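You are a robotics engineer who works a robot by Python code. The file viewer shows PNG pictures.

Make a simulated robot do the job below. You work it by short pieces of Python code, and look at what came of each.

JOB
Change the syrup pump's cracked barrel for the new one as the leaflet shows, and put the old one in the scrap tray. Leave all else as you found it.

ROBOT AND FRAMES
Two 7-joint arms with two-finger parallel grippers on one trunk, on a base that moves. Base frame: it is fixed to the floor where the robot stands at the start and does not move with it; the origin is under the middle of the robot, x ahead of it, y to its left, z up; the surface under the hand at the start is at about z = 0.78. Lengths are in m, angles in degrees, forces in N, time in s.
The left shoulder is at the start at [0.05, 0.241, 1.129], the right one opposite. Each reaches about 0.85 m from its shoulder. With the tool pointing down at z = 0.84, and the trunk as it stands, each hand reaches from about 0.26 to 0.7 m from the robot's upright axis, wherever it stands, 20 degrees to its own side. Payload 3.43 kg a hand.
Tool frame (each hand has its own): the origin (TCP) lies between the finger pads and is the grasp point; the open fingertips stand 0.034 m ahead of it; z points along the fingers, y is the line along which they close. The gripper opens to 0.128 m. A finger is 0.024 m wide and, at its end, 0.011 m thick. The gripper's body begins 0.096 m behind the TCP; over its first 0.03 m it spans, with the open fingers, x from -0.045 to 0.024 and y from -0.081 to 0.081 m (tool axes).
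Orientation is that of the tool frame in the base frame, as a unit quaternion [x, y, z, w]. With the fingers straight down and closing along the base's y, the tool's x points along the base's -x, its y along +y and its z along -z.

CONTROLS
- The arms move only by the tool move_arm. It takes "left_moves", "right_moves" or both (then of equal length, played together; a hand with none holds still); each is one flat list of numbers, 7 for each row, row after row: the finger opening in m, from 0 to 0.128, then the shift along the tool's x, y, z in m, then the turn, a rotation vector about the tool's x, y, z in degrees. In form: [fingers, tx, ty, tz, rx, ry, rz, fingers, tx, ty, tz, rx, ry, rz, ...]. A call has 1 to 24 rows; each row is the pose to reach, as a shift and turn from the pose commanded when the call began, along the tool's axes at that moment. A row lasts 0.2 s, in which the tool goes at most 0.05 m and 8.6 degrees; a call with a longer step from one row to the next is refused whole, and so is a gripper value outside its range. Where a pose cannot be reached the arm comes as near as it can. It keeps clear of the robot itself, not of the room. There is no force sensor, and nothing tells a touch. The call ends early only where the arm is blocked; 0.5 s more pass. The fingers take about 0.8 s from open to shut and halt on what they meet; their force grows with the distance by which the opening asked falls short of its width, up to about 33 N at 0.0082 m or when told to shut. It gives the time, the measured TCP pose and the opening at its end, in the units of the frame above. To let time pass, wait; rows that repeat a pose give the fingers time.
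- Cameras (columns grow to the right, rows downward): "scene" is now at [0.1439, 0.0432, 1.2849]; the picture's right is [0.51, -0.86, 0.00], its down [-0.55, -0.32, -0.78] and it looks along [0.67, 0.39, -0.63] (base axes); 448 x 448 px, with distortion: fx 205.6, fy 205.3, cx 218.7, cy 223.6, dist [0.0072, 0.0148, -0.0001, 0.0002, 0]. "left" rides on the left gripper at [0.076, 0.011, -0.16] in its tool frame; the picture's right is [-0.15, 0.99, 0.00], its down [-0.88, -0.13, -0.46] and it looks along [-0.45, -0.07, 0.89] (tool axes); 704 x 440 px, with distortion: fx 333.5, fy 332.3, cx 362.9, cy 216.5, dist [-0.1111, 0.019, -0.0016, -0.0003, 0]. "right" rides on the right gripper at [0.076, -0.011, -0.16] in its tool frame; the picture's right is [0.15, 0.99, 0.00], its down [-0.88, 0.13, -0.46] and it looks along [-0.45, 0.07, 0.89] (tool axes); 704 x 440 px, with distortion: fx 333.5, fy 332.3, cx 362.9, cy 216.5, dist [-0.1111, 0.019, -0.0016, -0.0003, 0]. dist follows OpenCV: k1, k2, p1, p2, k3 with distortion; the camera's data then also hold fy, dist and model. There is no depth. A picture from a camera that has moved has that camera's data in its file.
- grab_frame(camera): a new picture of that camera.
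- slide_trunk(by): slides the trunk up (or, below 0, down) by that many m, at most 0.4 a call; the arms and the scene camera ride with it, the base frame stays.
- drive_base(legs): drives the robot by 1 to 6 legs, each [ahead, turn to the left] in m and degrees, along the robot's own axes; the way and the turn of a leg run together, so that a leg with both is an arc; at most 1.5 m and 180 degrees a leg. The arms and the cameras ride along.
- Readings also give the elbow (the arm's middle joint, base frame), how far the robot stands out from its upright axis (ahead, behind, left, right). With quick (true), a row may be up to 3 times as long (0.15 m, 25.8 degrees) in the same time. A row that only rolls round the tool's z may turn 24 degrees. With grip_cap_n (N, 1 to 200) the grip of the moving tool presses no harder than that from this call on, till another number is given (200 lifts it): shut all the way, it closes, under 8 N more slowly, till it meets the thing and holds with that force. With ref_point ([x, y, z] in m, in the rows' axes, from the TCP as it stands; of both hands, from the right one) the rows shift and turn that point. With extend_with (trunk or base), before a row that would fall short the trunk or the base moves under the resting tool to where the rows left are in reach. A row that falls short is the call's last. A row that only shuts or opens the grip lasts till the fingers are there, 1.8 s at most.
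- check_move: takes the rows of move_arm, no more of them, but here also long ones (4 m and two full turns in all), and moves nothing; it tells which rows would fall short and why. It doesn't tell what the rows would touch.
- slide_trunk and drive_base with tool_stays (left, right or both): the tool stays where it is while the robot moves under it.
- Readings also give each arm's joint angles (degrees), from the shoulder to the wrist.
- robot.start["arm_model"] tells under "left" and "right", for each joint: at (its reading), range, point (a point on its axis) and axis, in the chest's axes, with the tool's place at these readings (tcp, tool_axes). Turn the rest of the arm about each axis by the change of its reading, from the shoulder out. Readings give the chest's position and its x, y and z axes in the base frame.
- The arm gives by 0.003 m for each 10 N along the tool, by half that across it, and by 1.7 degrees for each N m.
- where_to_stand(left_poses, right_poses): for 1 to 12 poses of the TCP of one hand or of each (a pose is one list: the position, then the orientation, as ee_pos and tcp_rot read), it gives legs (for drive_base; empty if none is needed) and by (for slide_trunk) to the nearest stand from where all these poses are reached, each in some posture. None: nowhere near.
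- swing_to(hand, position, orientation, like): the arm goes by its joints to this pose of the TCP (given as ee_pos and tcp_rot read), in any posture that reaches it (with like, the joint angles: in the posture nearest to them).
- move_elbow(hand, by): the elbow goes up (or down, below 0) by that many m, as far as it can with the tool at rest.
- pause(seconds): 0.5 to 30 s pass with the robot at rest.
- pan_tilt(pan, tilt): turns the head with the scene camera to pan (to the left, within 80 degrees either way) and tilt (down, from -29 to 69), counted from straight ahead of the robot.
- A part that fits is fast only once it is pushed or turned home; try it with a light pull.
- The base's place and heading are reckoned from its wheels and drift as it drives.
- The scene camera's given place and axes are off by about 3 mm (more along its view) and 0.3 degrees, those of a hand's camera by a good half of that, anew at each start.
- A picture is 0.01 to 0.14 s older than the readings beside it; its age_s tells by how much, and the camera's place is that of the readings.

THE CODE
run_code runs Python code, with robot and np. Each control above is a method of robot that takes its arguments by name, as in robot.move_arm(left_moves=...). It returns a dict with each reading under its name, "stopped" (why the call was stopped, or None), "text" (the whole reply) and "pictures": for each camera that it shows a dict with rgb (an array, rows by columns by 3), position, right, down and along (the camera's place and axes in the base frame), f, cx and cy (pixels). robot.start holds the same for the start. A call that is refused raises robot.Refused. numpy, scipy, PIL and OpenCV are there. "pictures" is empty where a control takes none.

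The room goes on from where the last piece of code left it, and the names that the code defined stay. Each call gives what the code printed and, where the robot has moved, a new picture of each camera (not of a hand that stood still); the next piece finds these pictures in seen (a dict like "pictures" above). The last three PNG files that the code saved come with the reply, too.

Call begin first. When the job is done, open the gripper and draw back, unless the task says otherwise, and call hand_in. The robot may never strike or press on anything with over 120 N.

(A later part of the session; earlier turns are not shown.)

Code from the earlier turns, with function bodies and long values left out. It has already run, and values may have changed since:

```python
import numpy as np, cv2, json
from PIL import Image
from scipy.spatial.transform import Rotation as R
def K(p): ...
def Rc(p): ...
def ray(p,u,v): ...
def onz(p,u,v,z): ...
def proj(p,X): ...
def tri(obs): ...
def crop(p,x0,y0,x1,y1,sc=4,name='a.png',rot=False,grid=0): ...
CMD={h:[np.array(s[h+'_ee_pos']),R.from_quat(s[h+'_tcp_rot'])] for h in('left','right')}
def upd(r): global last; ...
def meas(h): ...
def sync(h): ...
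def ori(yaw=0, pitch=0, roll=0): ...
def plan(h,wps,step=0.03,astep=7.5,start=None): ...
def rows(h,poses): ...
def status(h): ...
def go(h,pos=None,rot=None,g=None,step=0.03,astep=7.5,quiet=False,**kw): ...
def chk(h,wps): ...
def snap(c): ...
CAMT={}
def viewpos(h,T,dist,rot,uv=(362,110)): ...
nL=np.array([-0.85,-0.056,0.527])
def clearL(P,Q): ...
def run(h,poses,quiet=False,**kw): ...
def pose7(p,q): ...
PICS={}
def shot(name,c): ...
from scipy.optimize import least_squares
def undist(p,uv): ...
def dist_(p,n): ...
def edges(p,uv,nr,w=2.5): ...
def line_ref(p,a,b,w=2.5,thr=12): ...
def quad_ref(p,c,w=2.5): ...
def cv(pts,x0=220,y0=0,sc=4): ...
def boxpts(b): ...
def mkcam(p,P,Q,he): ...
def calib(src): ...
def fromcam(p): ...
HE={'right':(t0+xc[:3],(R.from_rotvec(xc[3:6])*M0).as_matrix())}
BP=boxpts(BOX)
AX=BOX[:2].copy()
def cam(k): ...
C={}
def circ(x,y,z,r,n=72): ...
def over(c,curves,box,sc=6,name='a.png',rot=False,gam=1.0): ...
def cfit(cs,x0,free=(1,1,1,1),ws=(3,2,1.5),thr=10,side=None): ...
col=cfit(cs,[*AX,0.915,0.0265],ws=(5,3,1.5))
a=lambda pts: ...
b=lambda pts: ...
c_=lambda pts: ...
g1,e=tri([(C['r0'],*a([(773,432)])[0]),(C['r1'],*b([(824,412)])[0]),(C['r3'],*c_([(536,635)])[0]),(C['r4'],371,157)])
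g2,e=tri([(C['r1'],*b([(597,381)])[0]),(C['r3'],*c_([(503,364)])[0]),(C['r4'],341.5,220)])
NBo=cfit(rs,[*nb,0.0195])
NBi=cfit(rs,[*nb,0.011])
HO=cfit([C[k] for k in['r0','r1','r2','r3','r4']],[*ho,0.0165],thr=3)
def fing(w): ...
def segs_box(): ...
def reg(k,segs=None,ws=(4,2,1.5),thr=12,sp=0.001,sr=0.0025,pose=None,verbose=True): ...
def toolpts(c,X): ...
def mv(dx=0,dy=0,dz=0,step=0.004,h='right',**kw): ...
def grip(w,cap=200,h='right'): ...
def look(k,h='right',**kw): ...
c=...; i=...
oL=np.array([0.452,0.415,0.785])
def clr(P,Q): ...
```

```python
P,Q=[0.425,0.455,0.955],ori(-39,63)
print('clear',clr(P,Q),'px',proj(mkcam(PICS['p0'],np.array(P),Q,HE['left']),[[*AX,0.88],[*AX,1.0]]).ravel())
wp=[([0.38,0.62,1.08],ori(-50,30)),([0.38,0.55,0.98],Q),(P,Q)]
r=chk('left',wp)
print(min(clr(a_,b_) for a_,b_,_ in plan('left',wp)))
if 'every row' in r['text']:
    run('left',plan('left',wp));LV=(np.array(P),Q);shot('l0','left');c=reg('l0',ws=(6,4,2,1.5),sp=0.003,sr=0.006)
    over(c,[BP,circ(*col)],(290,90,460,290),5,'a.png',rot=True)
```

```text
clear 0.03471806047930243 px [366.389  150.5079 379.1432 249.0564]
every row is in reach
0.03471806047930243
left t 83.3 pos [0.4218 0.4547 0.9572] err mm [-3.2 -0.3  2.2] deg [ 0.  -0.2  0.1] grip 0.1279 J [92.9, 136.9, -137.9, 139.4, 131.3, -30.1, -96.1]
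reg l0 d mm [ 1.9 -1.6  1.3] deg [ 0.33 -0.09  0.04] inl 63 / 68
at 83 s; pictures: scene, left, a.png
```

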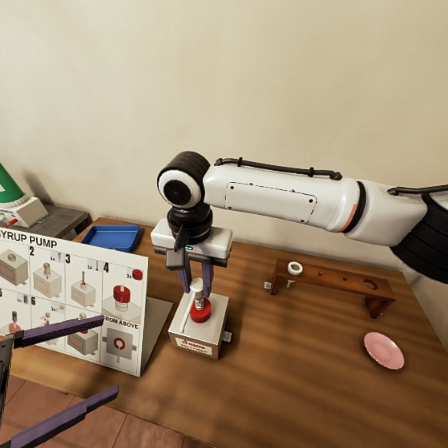

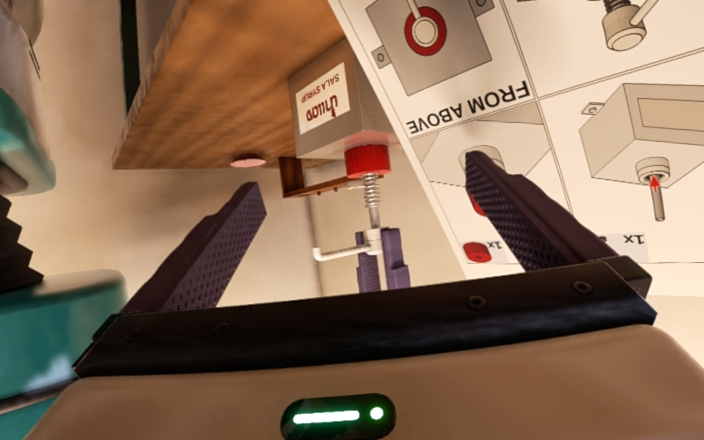

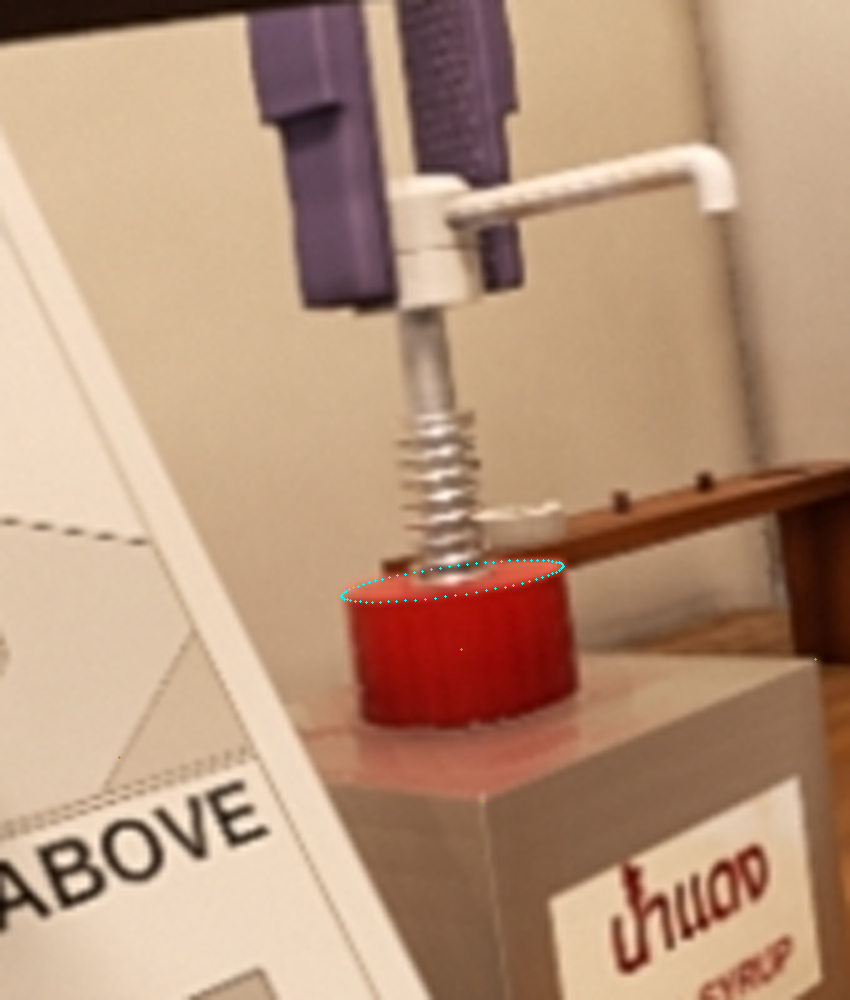

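```python
LB=(310,130,430,290)
def side(k,curves=[],box=LB,sc=4):
    p=shot(k,'left');c=dict(C['l0']);c['rgb']=p['rgb'];c.pop('fl',None);C[k]=c;return over(c,curves,box,sc,None,rot=True)
ims=[]
for i in range(6):
    mv(dz=3,step=0.0015);c=look('h4%d'%i);ims.append(side('l4%d'%i,box=(340,140,410,290),sc=4))
    lag=c['tcp'][0][2]-CMD['right'][0][2]
    if lag<-0.0035: break
Image.fromarray(np.hstack(ims)).save('a.png');print(CMD['right'][0])
```

```text
right t 84.1 pos [0.5959 0.3133 1.0168] err mm [-2.1 -0.3  1.8] deg [ 0.1 -0.2 -0.1] grip 0.0319 J [90.5, -4.7, -86.9, 82.6, 89.9, -93.0, 90.8]
reg h40 d mm [ 0.2  0.5 -0.5] deg [0.02 0.01 0.02] inl 85 / 86
right t 84.7 pos [0.5967 0.314  1.0198] err mm [-1.3  0.4  1.8] deg [ 0.1 -0.2 -0.1] grip 0.0319 J [90.7, -4.8, -86.5, 82.5, 90.2, -93.3, 90.8]
reg h41 d mm [0.2 0.5 0. ] deg [0.02 0.01 0.05] inl 84 / 87
right t 85.3 pos [0.5954 0.3136 1.0221] err mm [-2.6 -0.   1.1] deg [ 0.1 -0.2 -0.1] grip 0.0319 J [90.9, -4.8, -86.4, 82.5, 90.3, -93.6, 90.7]
reg h42 d mm [ 0.1  0.4 -0.8] deg [0.01 0.02 0.05] inl 85 / 88
right t 85.9 pos [0.595  0.315  1.0244] err mm [-3.   1.4  0.4] deg [ 0.1 -0.2 -0.1] grip 0.0319 J [91.2, -4.8, -86.1, 82.5, 90.5, -93.9, 90.7]
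reg h43 d mm [ 0.1  0.3 -0.7] deg [0.01 0.02 0.05] inl 83 / 87
right t 86.4 pos [0.5957 0.3146 1.0266] err mm [-2.3  1.  -0.4] deg [ 0.1 -0.2 -0.1] grip 0.0319 J [91.4, -4.8, -85.9, 82.5, 90.7, -94.0, 90.7]
reg h44 d mm [ 0.1  0.3 -1.6] deg [0.01 0.01 0.05] inl 84 / 86
right t 87.2 pos [0.5951 0.3132 1.0274] err mm [-2.9 -0.4 -2.6] deg [0.1 0.  0.1] grip 0.0319 J [91.5, -4.8, -85.7, 82.4, 90.9, -94.3, 90.7]
reg h45 d mm [-0.2  0.2 -2.5] deg [0.01 0.01 0.03] inl 81 / 87
[0.598  0.3136 1.03  ]
at 87 s; pictures: scene, right, a.png
```

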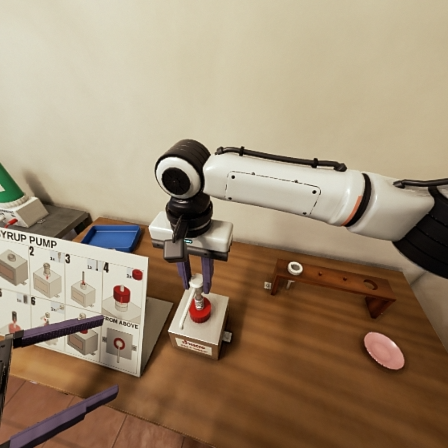

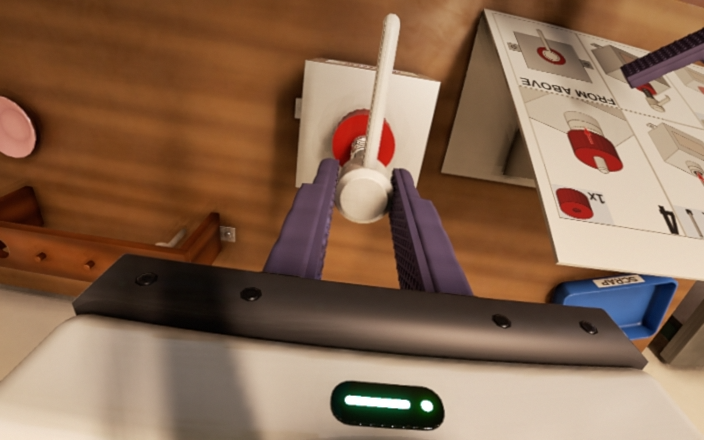

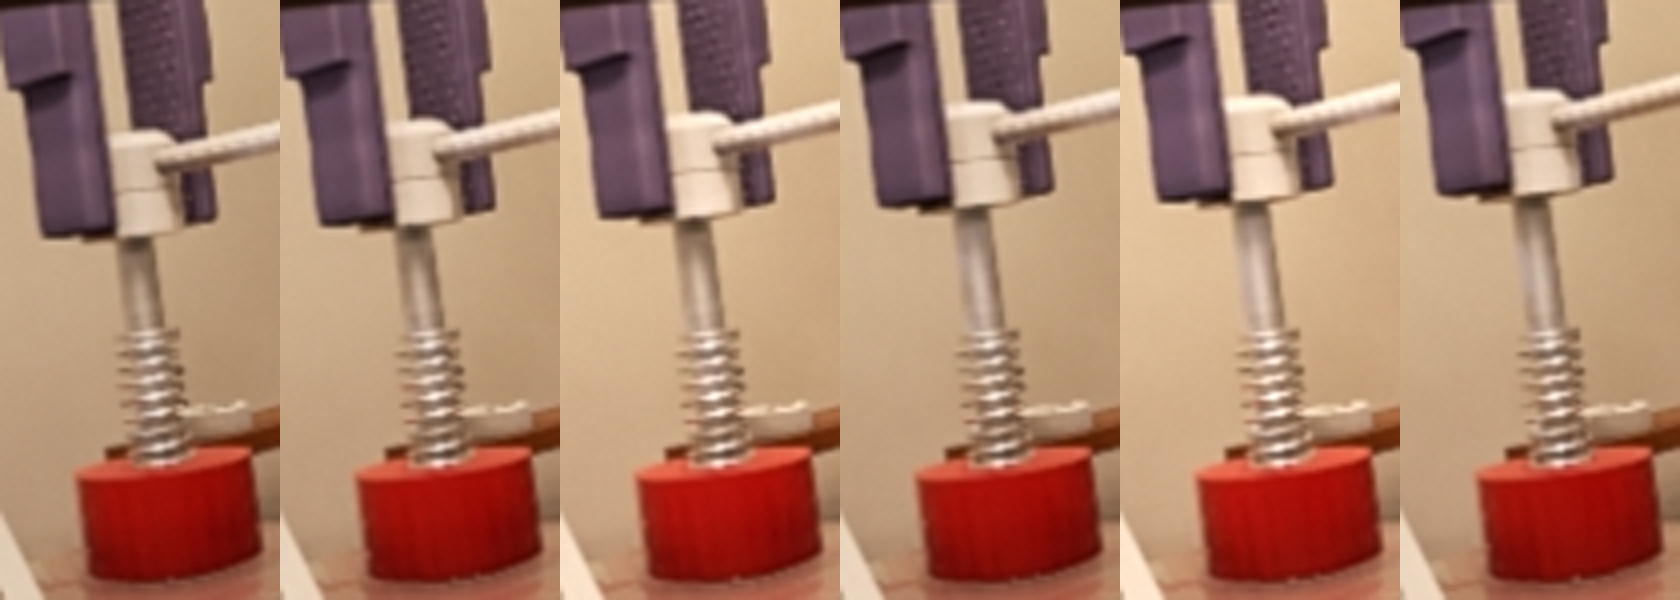

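```python
ims=[]
for i in range(6):
    mv(dz=2,step=0.001);c=look('h5%d'%i);ims.append(side('l5%d'%i,box=(340,140,410,290),sc=4))
    lag=c['tcp'][0][2]-CMD['right'][0][2]
    if lag<-0.007 or lag>-0.001: break
Image.fromarray(np.hstack(ims)).save('a.png');print(CMD['right'][0])
```

```text
right t 88.0 pos [0.5961 0.3147 1.0339] err mm [-1.9  1.1  1.9] deg [ 0.2 -0.2  0.1] grip 0.0319 J [91.9, -4.8, -85.3, 82.3, 91.1, -94.6, 90.7]
reg h50 d mm [ 0.5  0.9 -0.1] deg [ 0.05 -0.    0.02] inl 84 / 87
[0.598  0.3136 1.032 ]
at 88 s; pictures: scene, right, a.png
```

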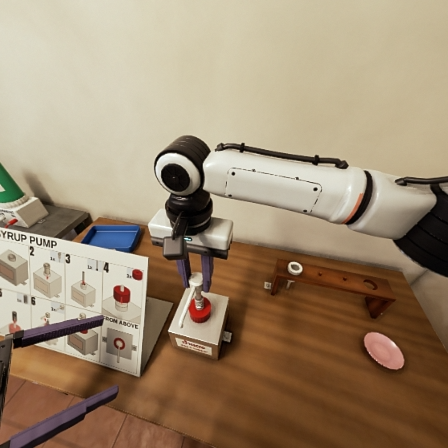

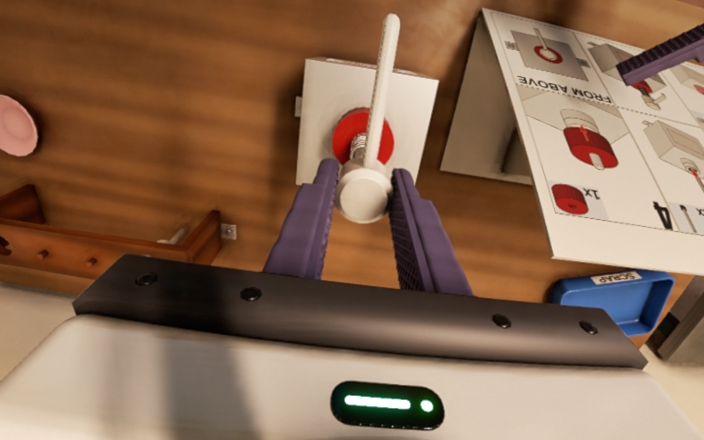

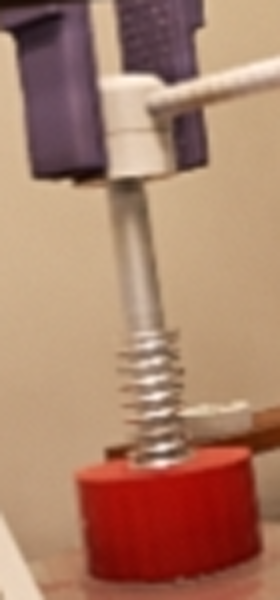

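```python
ims=[]
for i in range(3):
    mv(dz=6,step=0.002);c=look('h6%d'%i);ims.append(side('l6%d'%i,box=(340,140,420,295),sc=5))
    lag=c['tcp'][0][2]-CMD['right'][0][2]
    if lag<-0.004: break
Image.fromarray(np.hstack(ims)).save('a.png');print(CMD['right'][0])
```

```text
right t 88.8 pos [0.5954 0.3148 1.0397] err mm [-2.6  1.2  1.7] deg [ 0.1 -0.2  0.1] grip 0.0319 J [92.4, -5.0, -84.7, 82.1, 91.5, -95.2, 90.7]
reg h60 d mm [0.3 0.8 0.3] deg [ 0.04 -0.01  0.04] inl 87 / 91
right t 89.7 pos [0.5943 0.314  1.045 ] err mm [-3.7  0.4  1. ] deg [ 0.1 -0.1  0.1] grip 0.0319 J [92.9, -5.0, -84.2, 81.9, 92.0, -95.8, 90.6]
reg h61 d mm [0.2 0.4 0.1] deg [ 0.02 -0.    0.04] inl 88 / 93
right t 90.6 pos [0.5951 0.3153 1.0515] err mm [-2.9  1.7  1.5] deg [ 0.1 -0.1  0.1] grip 0.0319 J [93.4, -5.1, -83.7, 81.7, 92.4, -96.3, 90.6]
reg h62 d mm [ 0.1  0.7 -0.5] deg [0.04 0.01 0.05] inl 86 / 89
[0.598  0.3136 1.05  ]
at 91 s; pictures: scene, right, a.png
```

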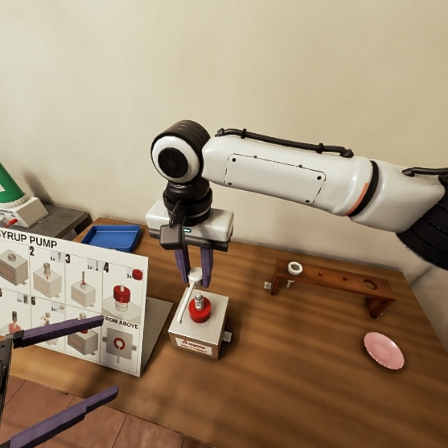

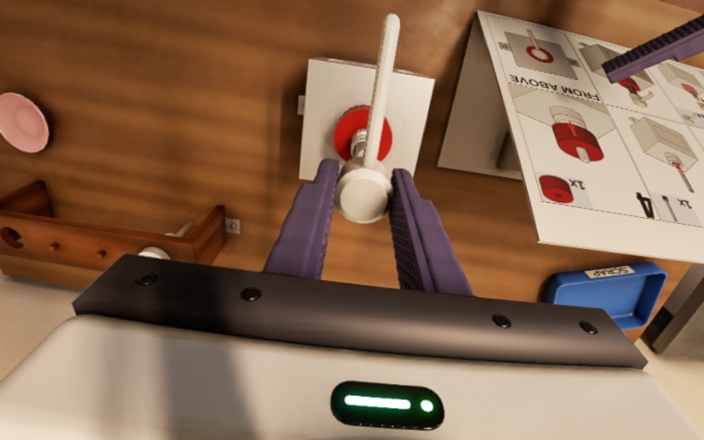

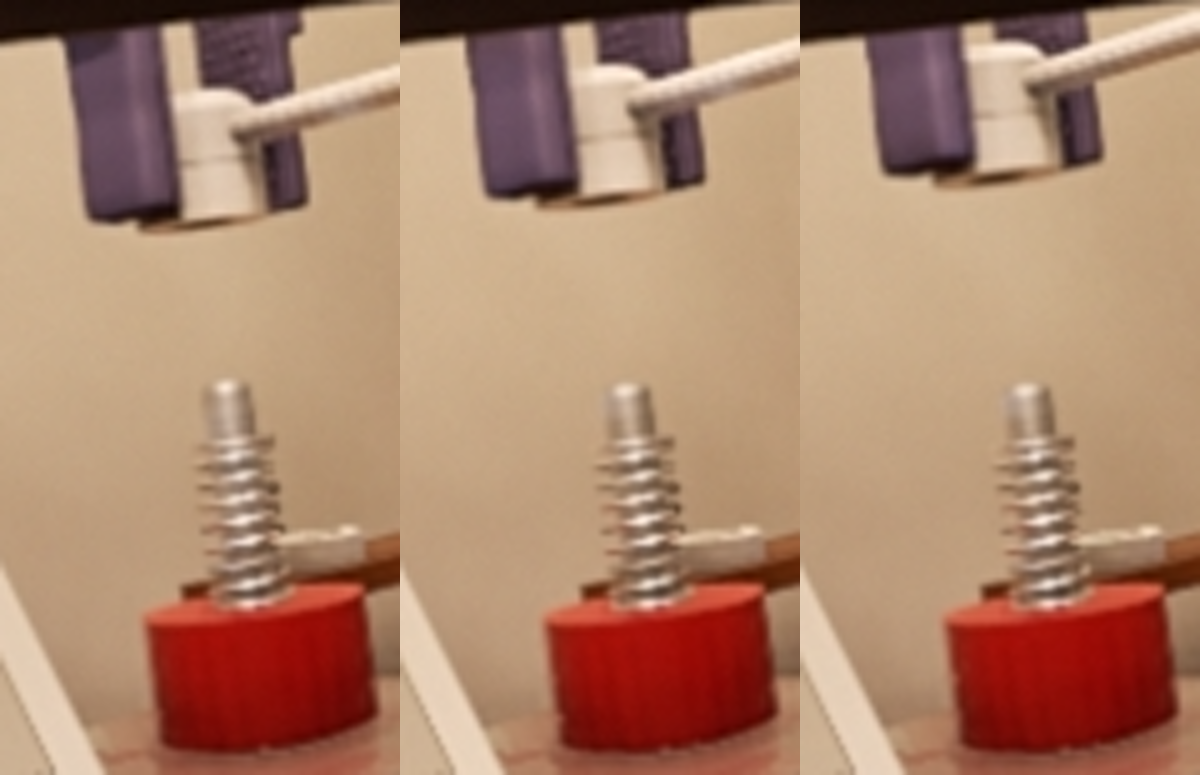

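```python
c=C['h62'];P=c['tcp'][0]
hh=cfit([c],[P[0],P[1],P[2]-0.0106,0.0168],free=(1,1,0,1));print('head in hand',(hh[:3]-P)*1000)
c1=C['h1'];P1_=c1['tcp'][0];h1=cfit([c1],[P1_[0],P1_[1],P1_[2]-0.0106,0.0168],free=(1,1,0,1));print('at grasp',(h1[:3]-P1_)*1000)
G1=np.array([0.8092,0.0276]);G2=np.array([0.8146,-0.0371])
run('right',plan('right',[([0.70,0.18,1.05],),([*G1,0.99],),([*G1,0.945],)]))
shot('h7','right');c=cam('h7');C['h7']=c
over(c,[circ(*NBo),circ(*NBi),circ(*HO),circ(*g1,0.003,20),circ(*g2,0.003,20)],(120,60,560,280),3,'a.png')
```

```text
circle [0.5977 0.3146 1.0389 0.0168] n 64 inl 51
head in hand [ -0.411    0.3028 -10.6   ]
circle [0.5975 0.3145 0.9767 0.0168] n 65 inl 51
at grasp [ -0.4083   0.3231 -10.6   ]
right t 94.0 pos [0.8064 0.0269 0.946 ] err mm [-2.8 -0.7  1. ] deg [ 0.1 -0.1  0.1] grip 0.0319 J [84.3, 32.5, -88.3, 73.3, 85.7, -87.1, 44.3]
at 94 s; pictures: scene, right, a.png
```

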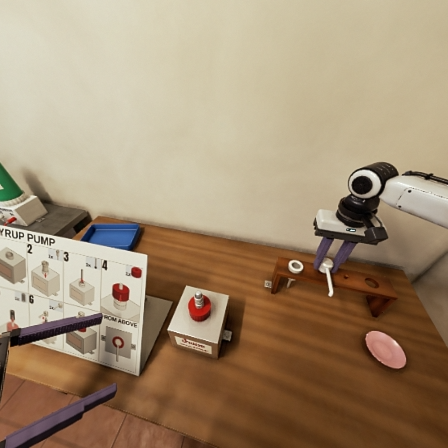

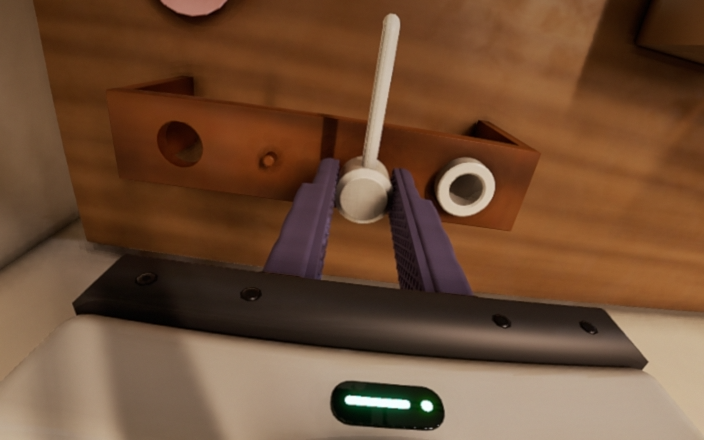

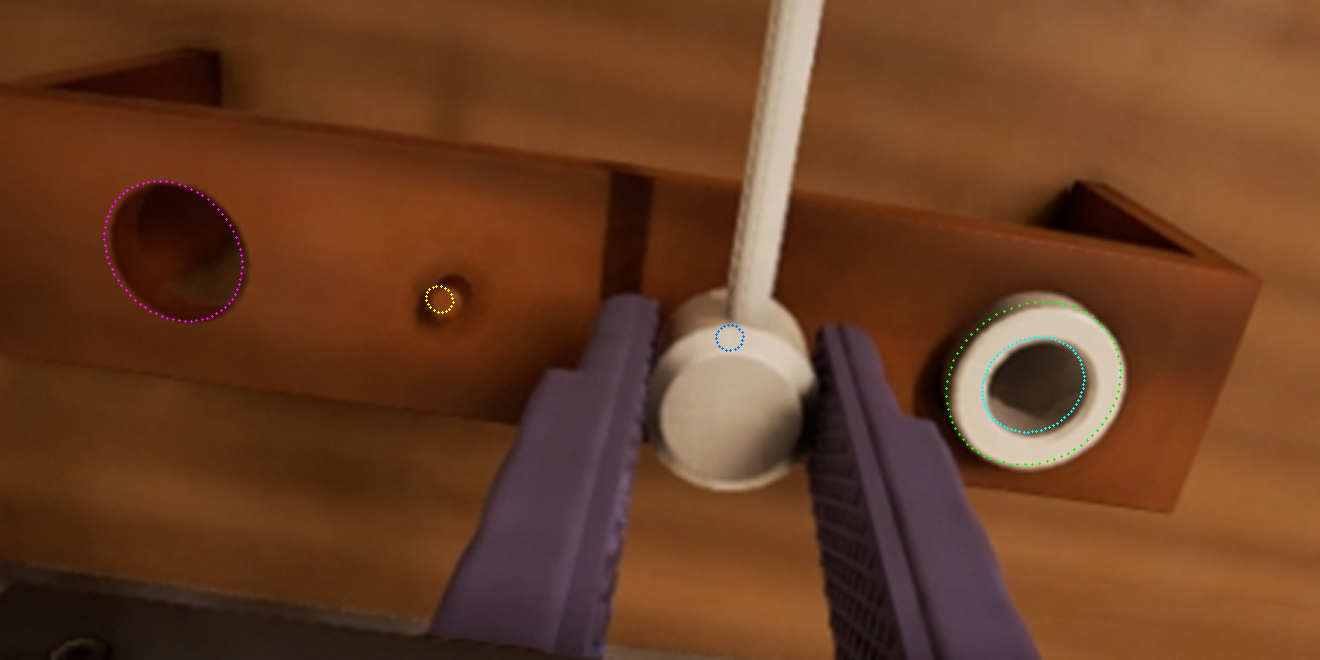

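```python
q0=a([(50,207),(1281,370),(1216,599),(85,457)]);q1=b([(168,224),(1267,378),(1160,503),(243,383)])
RK=np.array([tri([(C['r0'],*q0[i]),(C['r1'],*q1[i])])[0] for i in range(4)]);print(RK)
def seg(a_,b_,n=30):
    X=a_+(b_-a_)*np.linspace(.03,.97,n)[:,None];return X,np.tile((b_-a_)/np.linalg.norm(b_-a_),(n,1))
def cir(x,n=48):
    X=circ(*x,n);T=np.roll(X,-1,0)-np.roll(X,1,0);return X,T/np.linalg.norm(T,axis=1)[:,None]
def reg(k,model=None,ws=(4,2,1.5),thr=12,sp=0.001,sr=0.0025,pose=None,verbose=True):
    p=PICS[k];model=model or [seg(*s_) for s_ in segs_box()];P,Q=pose or p['cmd'];he=HE[p['cam']];d=np.zeros(6)
    X=np.vstack([m[0] for m in model]);T=np.vstack([m[1] for m in model])
    mk=lambda d:mkcam(p,P+d[:3],R.from_rotvec(d[3:])*Q,he)
    for w in ws:
        c=mk(d);uv=proj(c,X);t=proj(c,X+T*0.0005)-uv;t/=np.linalg.norm(t,axis=1)[:,None];nr=np.c_[-t[:,1],t[:,0]]
        e,g=edges(p,uv,nr,w);m=(g>thr)&(uv[:,1]>2)&(uv[:,1]<255)&(uv[:,0]>2)&(uv[:,0]<700)
        def res(d):
            r=((proj(mk(d),X)-e)*nr).sum(1)[m];r=np.sign(r)*np.sqrt(np.log1p((r/0.4)**2))*0.6
            return np.r_[r,d[:3]/sp,d[3:]/sr]
        f=least_squares(res,d,x_scale=0.001);d=f.x
    c=mk(d);c['tcp']=(P+d[:3],R.from_rotvec(d[3:])*Q);C[k]=c
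    rr=((proj(c,X)-e)*nr).sum(1)[m]
    if verbose: print('reg',k,'d mm',(d[:3]*1000).round(1),'deg',np.degrees(d[3:]).round(2),'inl',int((abs(rr)<.5).sum()),'/',len(rr))
    return c
# joint fit of a level rack model (centre,z,yaw,len,wid + circles) over the views
vk=['r0','r1','r2','r3','r4','h7']
def rackmodel(y,barrel=True):
    cx,cy,z,yw,L,W,hx,hy,hr,bx,by,bz,bo,bi=y
    Pq=R.from_euler('z',yw).apply([[-W/2,-L/2,0],[-W/2,L/2,0],[W/2,L/2,0],[W/2,-L/2,0]])+[cx,cy,z]
    m=[seg(Pq[i],Pq[(i+1)%4],40 if i%2==0 else 12) for i in range(4)]+[cir([hx,hy,z,hr])]
    return m+([cir([bx,by,bz,bo]),cir([bx,by,bz,bi])] if barrel else [])
y=np.array([*RK.mean(0)[:2],0.884,np.arctan2(RK[0,0]-RK[1,0],RK[1,1]-RK[0,1]),np.linalg.norm(RK[0]-RK[1]),np.linalg.norm(RK[1]-RK[2]),HO[0],HO[1],HO[3],*NBo,NBi[3]]);print(y)
D=np.zeros((len(vk),6))
def cm(k,d): P,Q=PICS[k]['cmd'];return mkcam(PICS[k],P+d[:3],R.from_rotvec(d[3:])*Q,HE['right'])
for w in(3,2,1.5):
    ob=[]
    for k,d in zip(vk,D):
        md=rackmodel(y);X=np.vstack([m[0] for m in md]);T=np.vstack([m[1] for m in md]);c=cm(k,d)
        uv=proj(c,X);t=proj(c,X+T*0.0005)-uv;t/=np.linalg.norm(t,axis=1)[:,None];nr=np.c_[-t[:,1],t[:,0]]
        e,g=edges(PICS[k],uv,nr,w);ob.append((e,nr,(g>4)&(uv[:,1]>2)&(uv[:,1]<255)&(uv[:,0]>2)&(uv[:,0]<700)))
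    def res(x):
        X=np.vstack([m[0] for m in rackmodel(x[:14])]);o=[]
        for k,d,(e,nr,m) in zip(vk,x[14:].reshape(-1,6),ob):
            r=((proj(cm(k,d),X)-e)*nr).sum(1)[m];o+=[np.sign(r)*np.sqrt(np.log1p((r/0.4)**2))*0.6,d[:3]/0.0006,d[3:]/0.0025]
        return np.concatenate(o)
    f=least_squares(res,np.r_[y,D.ravel()],x_scale=0.001,max_nfev=25);y=f.x[:14];D=f.x[14:].reshape(-1,6)
print(y,np.degrees(y[3]));print(np.c_[D[:,:3]*1000,np.degrees(D[:,3:])].round(2));RY=y.copy()
for k,d in zip(vk,D): C[k]=cm(k,d)
g1,e=tri([(C['r0'],*a([(773,432)])[0]),(C['r1'],*b([(824,412)])[0]),(C['r3'],*c_([(536,635)])[0]),(C['r4'],371,157)]);print('peg1',g1,e)
g2,e=tri([(C['r1'],*b([(597,381)])[0]),(C['r3'],*c_([(503,364)])[0]),(C['r4'],341.5,220)]);print('peg2',g2,e)
over(C['h7'],[m[0] for m in rackmodel(y)],(90,60,560,280),3,'a.png')
```

```text
[[ 0.7921 -0.1535  0.8857]
 [ 0.7697  0.1459  0.8806]
 [ 0.8327  0.1512  0.8812]
 [ 0.8565 -0.15    0.885 ]]
[ 0.8128 -0.0016  0.884   0.0748  0.3003  0.0633  0.8199 -0.1017  0.0165
  0.8039  0.0979  0.8951  0.0202  0.0118]
[ 0.8118 -0.0022  0.8844  0.0805  0.3008  0.0633  0.82   -0.1018  0.0166
  0.8039  0.0979  0.8957  0.0201  0.0117] 4.61494017683351
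[[ 0.1   0.03 -0.21  0.05 -0.04 -0.04]
 [-0.28  0.34  0.26  0.37 -0.   -0.19]
 [-0.3  -0.03  0.28 -0.13  0.05  0.3 ]
 [ 0.21  0.51 -0.19  0.05 -0.04  0.11]
 [ 0.59  0.09 -0.09  0.05 -0.06 -0.18]
 [-0.32 -0.95 -0.05 -0.1   0.03  0.06]]
peg1 [0.8094 0.0281 0.8931] [0.0004, 0.0001, 0.0001, 0.0003]
peg2 [ 0.8149 -0.0366  0.893 ] [0.0, 0.0002, 0.0003]
at 94 s; pictures: a.png
```

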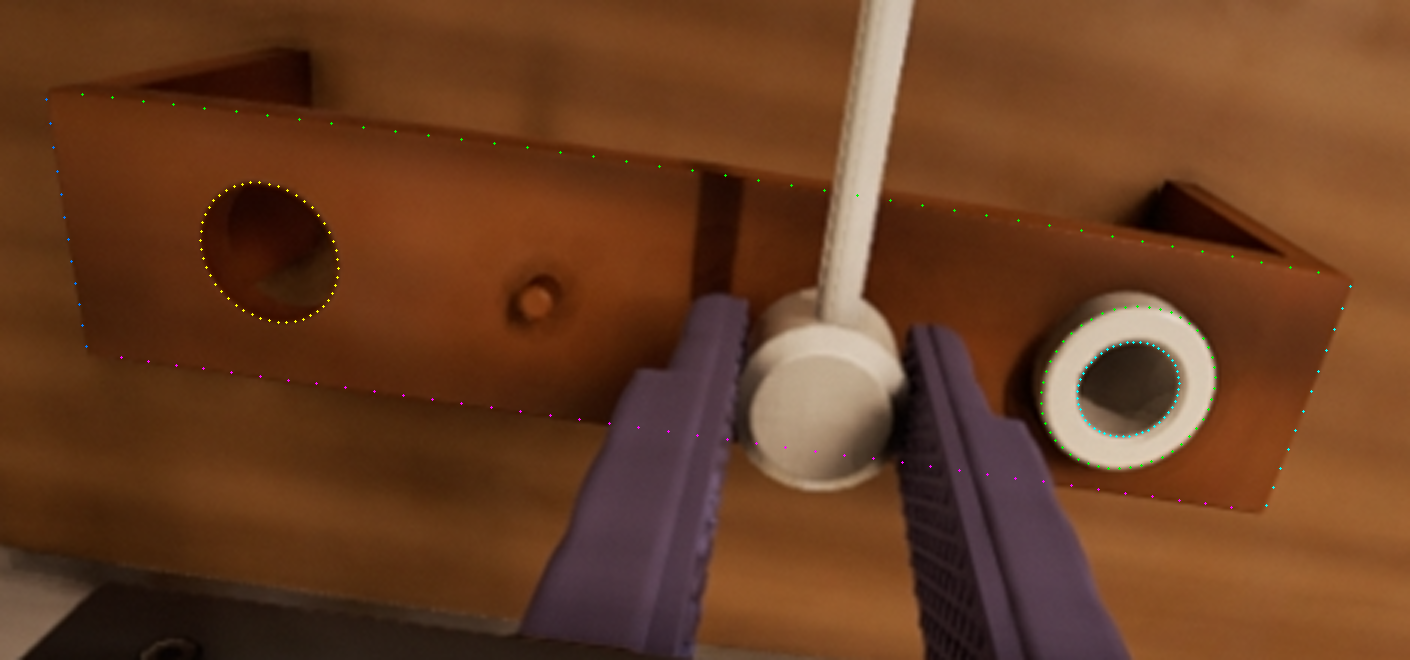

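```python
G1=g1[:2].copy();G2=g2[:2].copy();RM=rackmodel(RY);RM0=rackmodel(RY,False)
go('right',[G1[0]+0.0006,G1[1]+0.0004,0.934],step=0.004);c=look('h8',model=RM,thr=4);print(c['tcp'][0])
for z in(0.927,0.9235,0.9215,0.920):
    go('right',[*CMD['right'][0][:2],z],step=0.002);c=look('h9',model=RM,thr=4);print(c['tcp'][0])
    if c['tcp'][0][2]-z>0.0012: break
Image.fromarray(side('l9',box=(270,150,370,250),sc=9)).save('a.png')
```

```text
right t 94.9 pos [0.8068 0.0294 0.9356] err mm [-3.2  0.9  1.6] deg [ 0.1 -0.2  0.1] grip 0.0319 J [83.3, 31.8, -88.5, 72.3, 85.1, -86.1, 44.0]
reg h8 d mm [ 0.4 -0.2  0.8] deg [-0.07 -0.02  0.05] inl 193 / 228
[0.8104 0.0283 0.9348]
right t 96.0 pos [0.8072 0.0284 0.929 ] err mm [-2.8 -0.1  2. ] deg [ 0.1 -0.1  0.1] grip 0.0319 J [82.5, 31.7, -88.6, 71.9, 84.7, -85.5, 43.8]
reg h9 d mm [ 0.4 -0.5  0.4] deg [-0.09  0.    0.02] inl 191 / 221
[0.8105 0.028  0.9274]
right t 96.7 pos [0.8064 0.0294 0.9256] err mm [-3.6  0.9  2.1] deg [ 0.1 -0.1  0.1] grip 0.0319 J [82.2, 31.6, -88.6, 71.8, 84.5, -85.1, 43.7]
reg h9 d mm [ 0.4 -0.5  0.4] deg [-0.08  0.01  0.02] inl 193 / 227
[0.8104 0.0279 0.9239]
right t 97.1 pos [0.8067 0.029  0.9238] err mm [-3.3  0.5  2.3] deg [ 0.1 -0.1  0.1] grip 0.0319 J [82.0, 31.6, -88.6, 71.7, 84.4, -85.0, 43.7]
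reg h9 d mm [ 0.4 -0.6  1.3] deg [-0.07  0.    0.01] inl 197 / 229
[0.8104 0.0279 0.9228]
at 97 s; pictures: scene, right, a.png
```

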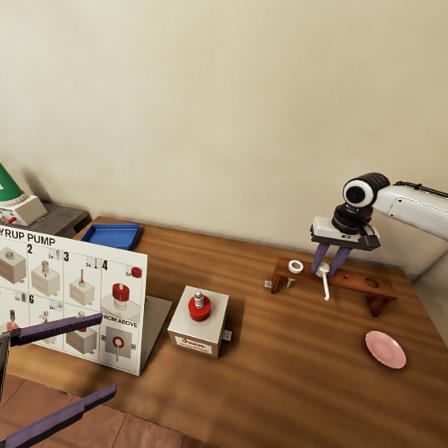

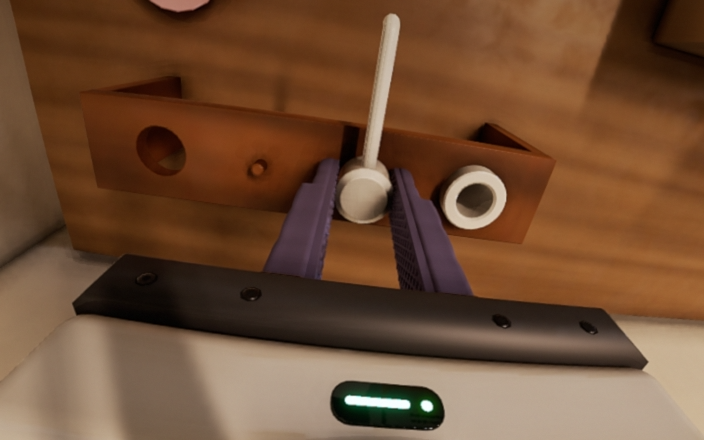

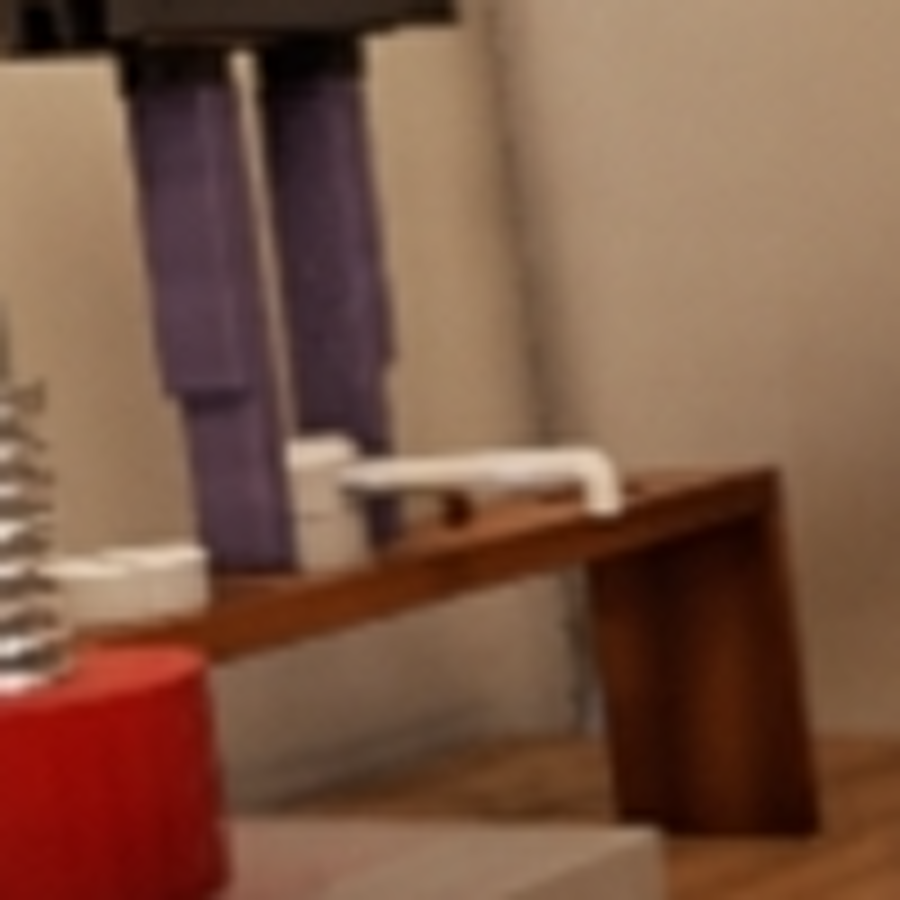

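```python
mv(dz=-1,step=0.001);c=look('h9',model=RM,thr=4);print(c['tcp'][0])
mv(dz=1.2,step=0.001);HEADRACK=CMD['right'][0].copy();c=look('h9',model=RM,thr=4);HEADRACKTCP=c['tcp'][0]
grip(0.05);c=look('h10',model=RM,thr=4)
mv(dz=70,step=0.015);c=look('h11',model=RM,thr=4)
Image.fromarray(np.hstack([over(C[k],[],(280,0,450,260),4,None) for k in('h10','h11')])).save('a.png')
```

```text
right t 97.6 pos [0.8067 0.029  0.9238] err mm [-3.3  0.5  3.3] deg [ 0.1 -0.2  0.1] grip 0.0319 J [82.0, 31.6, -88.6, 71.7, 84.4, -85.0, 43.7]
reg h9 d mm [ 0.4 -0.5  2.3] deg [-0.09 -0.01  0.01] inl 197 / 231
[0.8104 0.0279 0.9228]
right t 98.1 pos [0.8068 0.029  0.9238] err mm [-3.2  0.5  2.1] deg [ 0.1 -0.2  0.1] grip 0.0319 J [82.0, 31.6, -88.6, 71.7, 84.4, -85.0, 43.7]
reg h9 d mm [ 0.4 -0.6  1.1] deg [-0.09 -0.01  0.01] inl 196 / 230
right t 99.2 pos [0.8074 0.0298 0.9231] err mm [-2.6  1.3  1.4] deg [ 0.1 -0.2  0.1] grip 0.05 J [81.9, 31.6, -88.7, 71.8, 84.3, -84.9, 43.7]
reg h10 d mm [ 0.2 -0.6 -0. ] deg [-0.06  0.01  0.02] inl 187 / 222
right t 100.6 pos [0.8067 0.0301 0.9922] err mm [-3.3  1.6  0.5] deg [ 0.1 -0.2  0.1] grip 0.05 J [87.8, 32.3, -86.0, 73.5, 87.4, -91.9, 44.5]
reg h11 d mm [-0.4 -0.1 -0.2] deg [-0.12 -0.    0.03] inl 176 / 210
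at 101 s; pictures: scene, right, a.png
```

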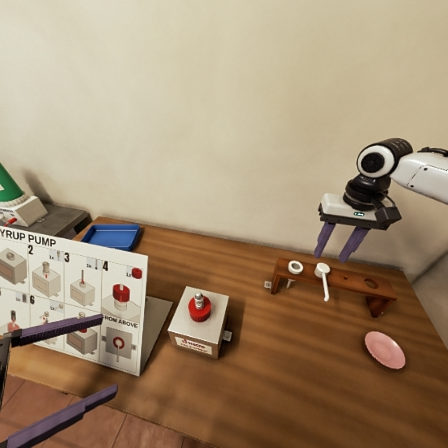

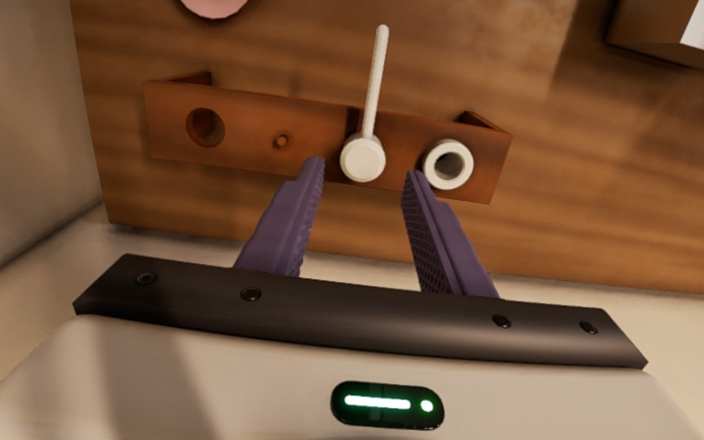

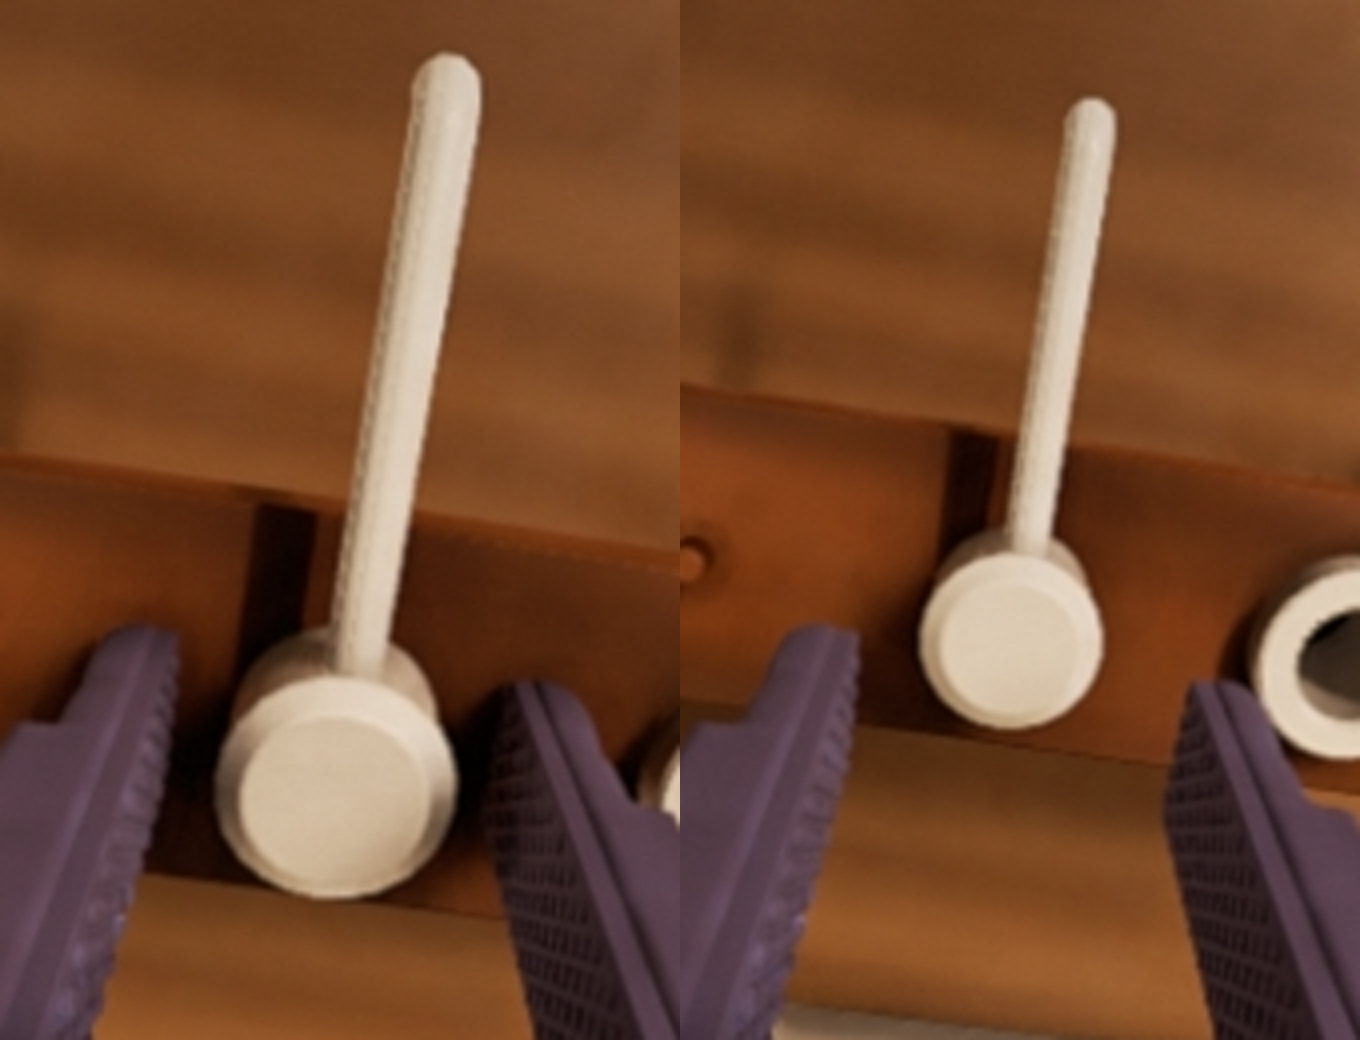

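```python
run('right',plan('right',[([0.70,0.18,1.03],None,0.042),([*AX,1.02],),([*AX,1.005],)]))
c=look('s0');im1=over(c,[circ(*col),circ(*AX,0.948,0.0105,36),circ(*AX,0.961,0.006,24)],(320,105,410,195),8,None)
go('right',[*AX,0.954],step=0.01);c=look('s1');im2=over(c,[circ(*col),circ(*AX,0.948,0.0105,36),circ(*AX,0.961,0.006,24)],(320,140,410,230),8,None)
Image.fromarray(np.hstack([im1,im2])).save('a.png')
Image.fromarray(side('ls',[circ(*col),circ(*AX,0.948,0.0105,36),circ(*AX,0.961,0.006,24)],box=(330,135,420,235),sc=8)).save('b.png')
```

```text
right t 103.8 pos [0.5945 0.3163 1.0084] err mm [-3.3  2.1  3.4] deg [ 0.1 -0.1  0.1] grip 0.0416 J [89.5, -4.9, -86.6, 82.5, 88.9, -93.3, 90.8]
reg s0 d mm [-0.3  0.4  0.3] deg [0.03 0.01 0.02] inl 97 / 103
right t 105.4 pos [0.5949 0.3155 0.9547] err mm [-2.9  1.3  0.7] deg [ 0.1 -0.2  0.1] grip 0.0416 J [85.0, -4.9, -91.4, 82.1, 85.1, -88.3, 90.6]
reg s1 d mm [-0.   0.6  0.2] deg [ 0.03 -0.02  0.04] inl 94 / 99
at 105 s; pictures: scene, right, a.png, b.png
```

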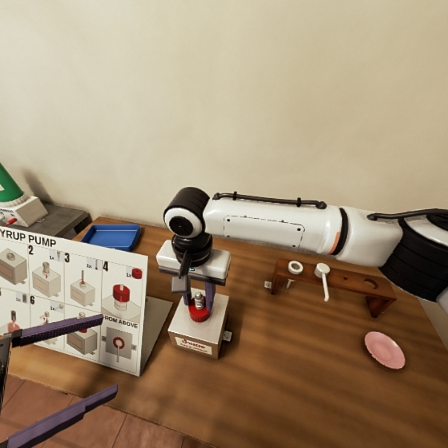

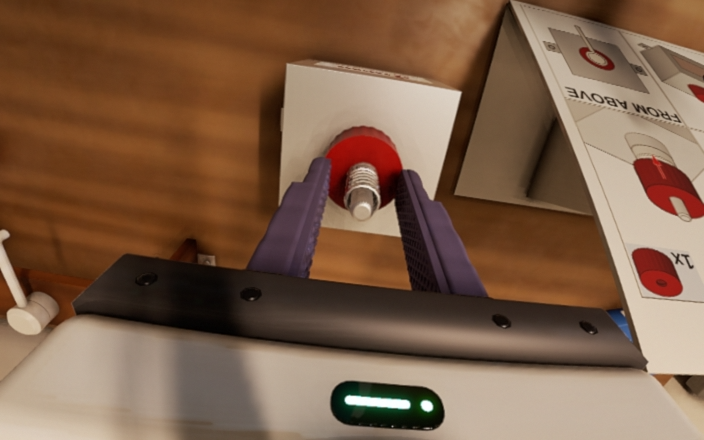

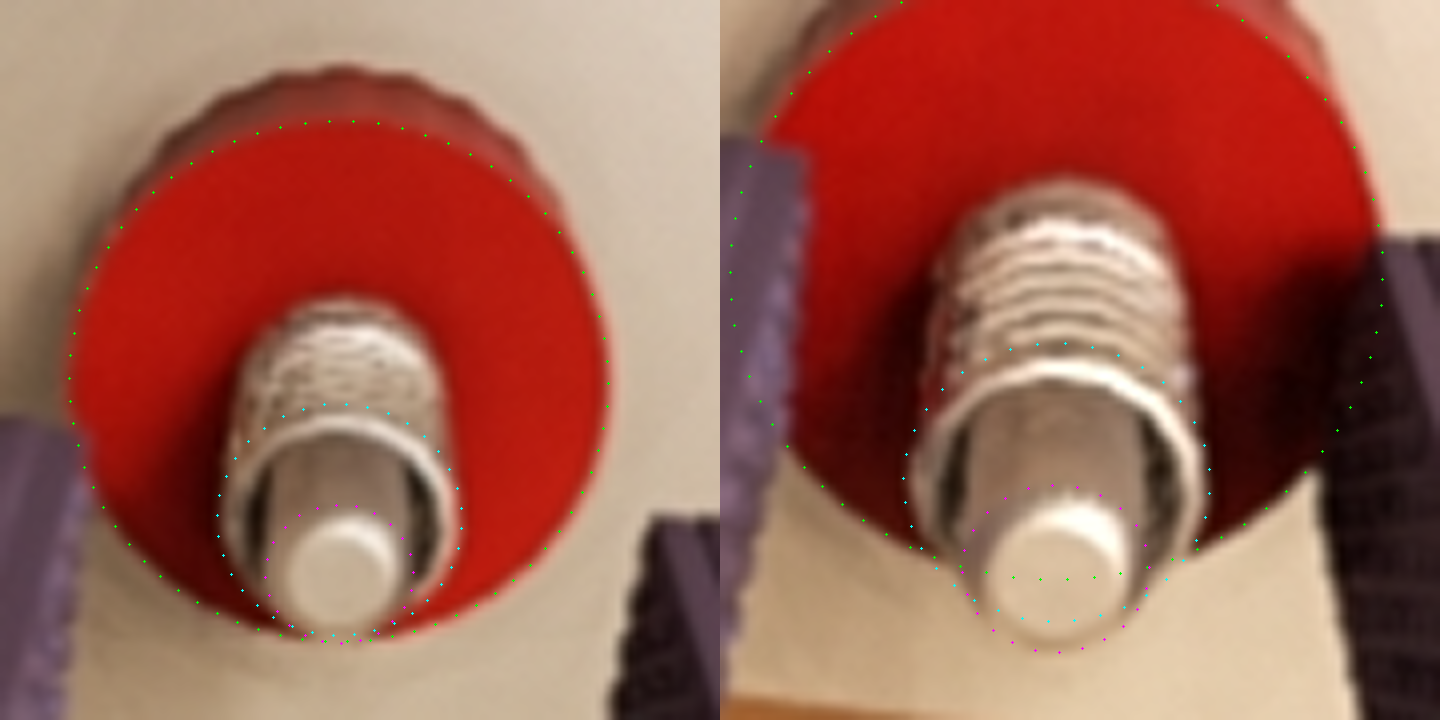

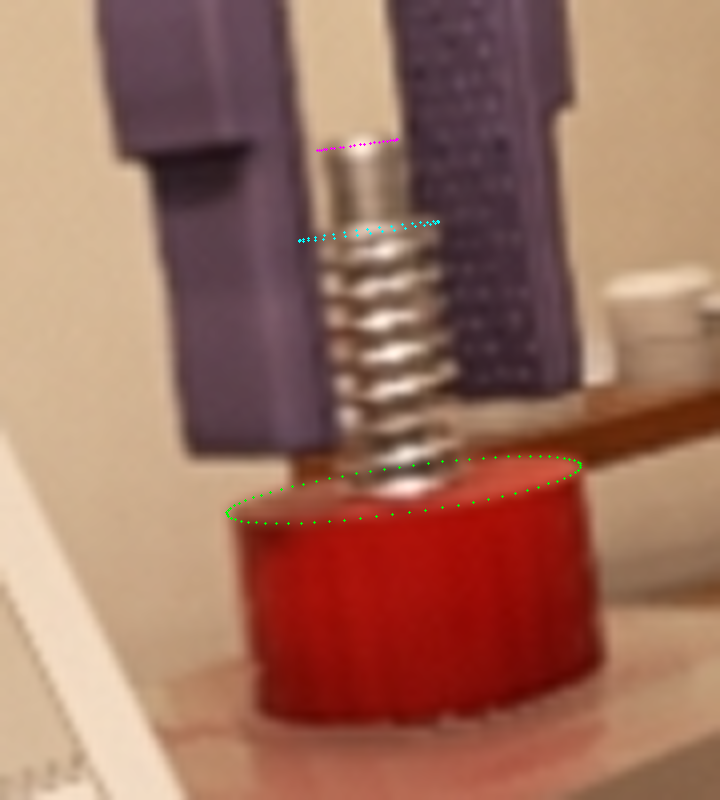

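```python
mv(0,-0.5,0,quiet=True);grip(0.0,cap=12);c=look('s2');SPRTCP=c['tcp'][0].copy();SPRCMD=CMD['right'][0].copy()
ims=[side('ls2',box=(335,135,420,290),sc=5)]
mv(dz=12,step=0.003);c=look('s3');ims.append(side('ls3',box=(335,135,420,290),sc=5))
mv(dz=55,step=0.006);c=look('s4');ims.append(side('ls4',box=(335,135,420,290),sc=5))
Image.fromarray(np.hstack(ims)).save('a.png')
```

```text
right t 108.6 pos [0.5953 0.3151 0.954 ] err mm [-2.5  1.4  0. ] deg [ 0.1 -0.2  0.1] grip 0.02 J [85.0, -4.7, -91.4, 82.3, 85.0, -88.3, 90.6]
reg s2 d mm [0.2 0.1 0. ] deg [0.01 0.01 0.02] inl 96 / 101
right t 109.8 pos [0.5942 0.3136 0.9685] err mm [-3.6 -0.1  2.5] deg [ 0.1 -0.2  0.1] grip 0.02 J [86.1, -4.7, -90.2, 82.6, 85.9, -89.5, 90.7]
reg s3 d mm [-0.1  0.4  0.6] deg [0.03 0.01 0.01] inl 98 / 99
right t 112.1 pos [0.5958 0.3143 1.0224] err mm [-2.   0.6  1.4] deg [ 0.2 -0.2  0.1] grip 0.02 J [90.6, -4.8, -85.2, 82.6, 89.7, -94.7, 90.8]
reg s4 d mm [ 0.3  0.5 -0.4] deg [0.02 0.   0.05] inl 93 / 96
at 112 s; pictures: scene, right, a.png
```

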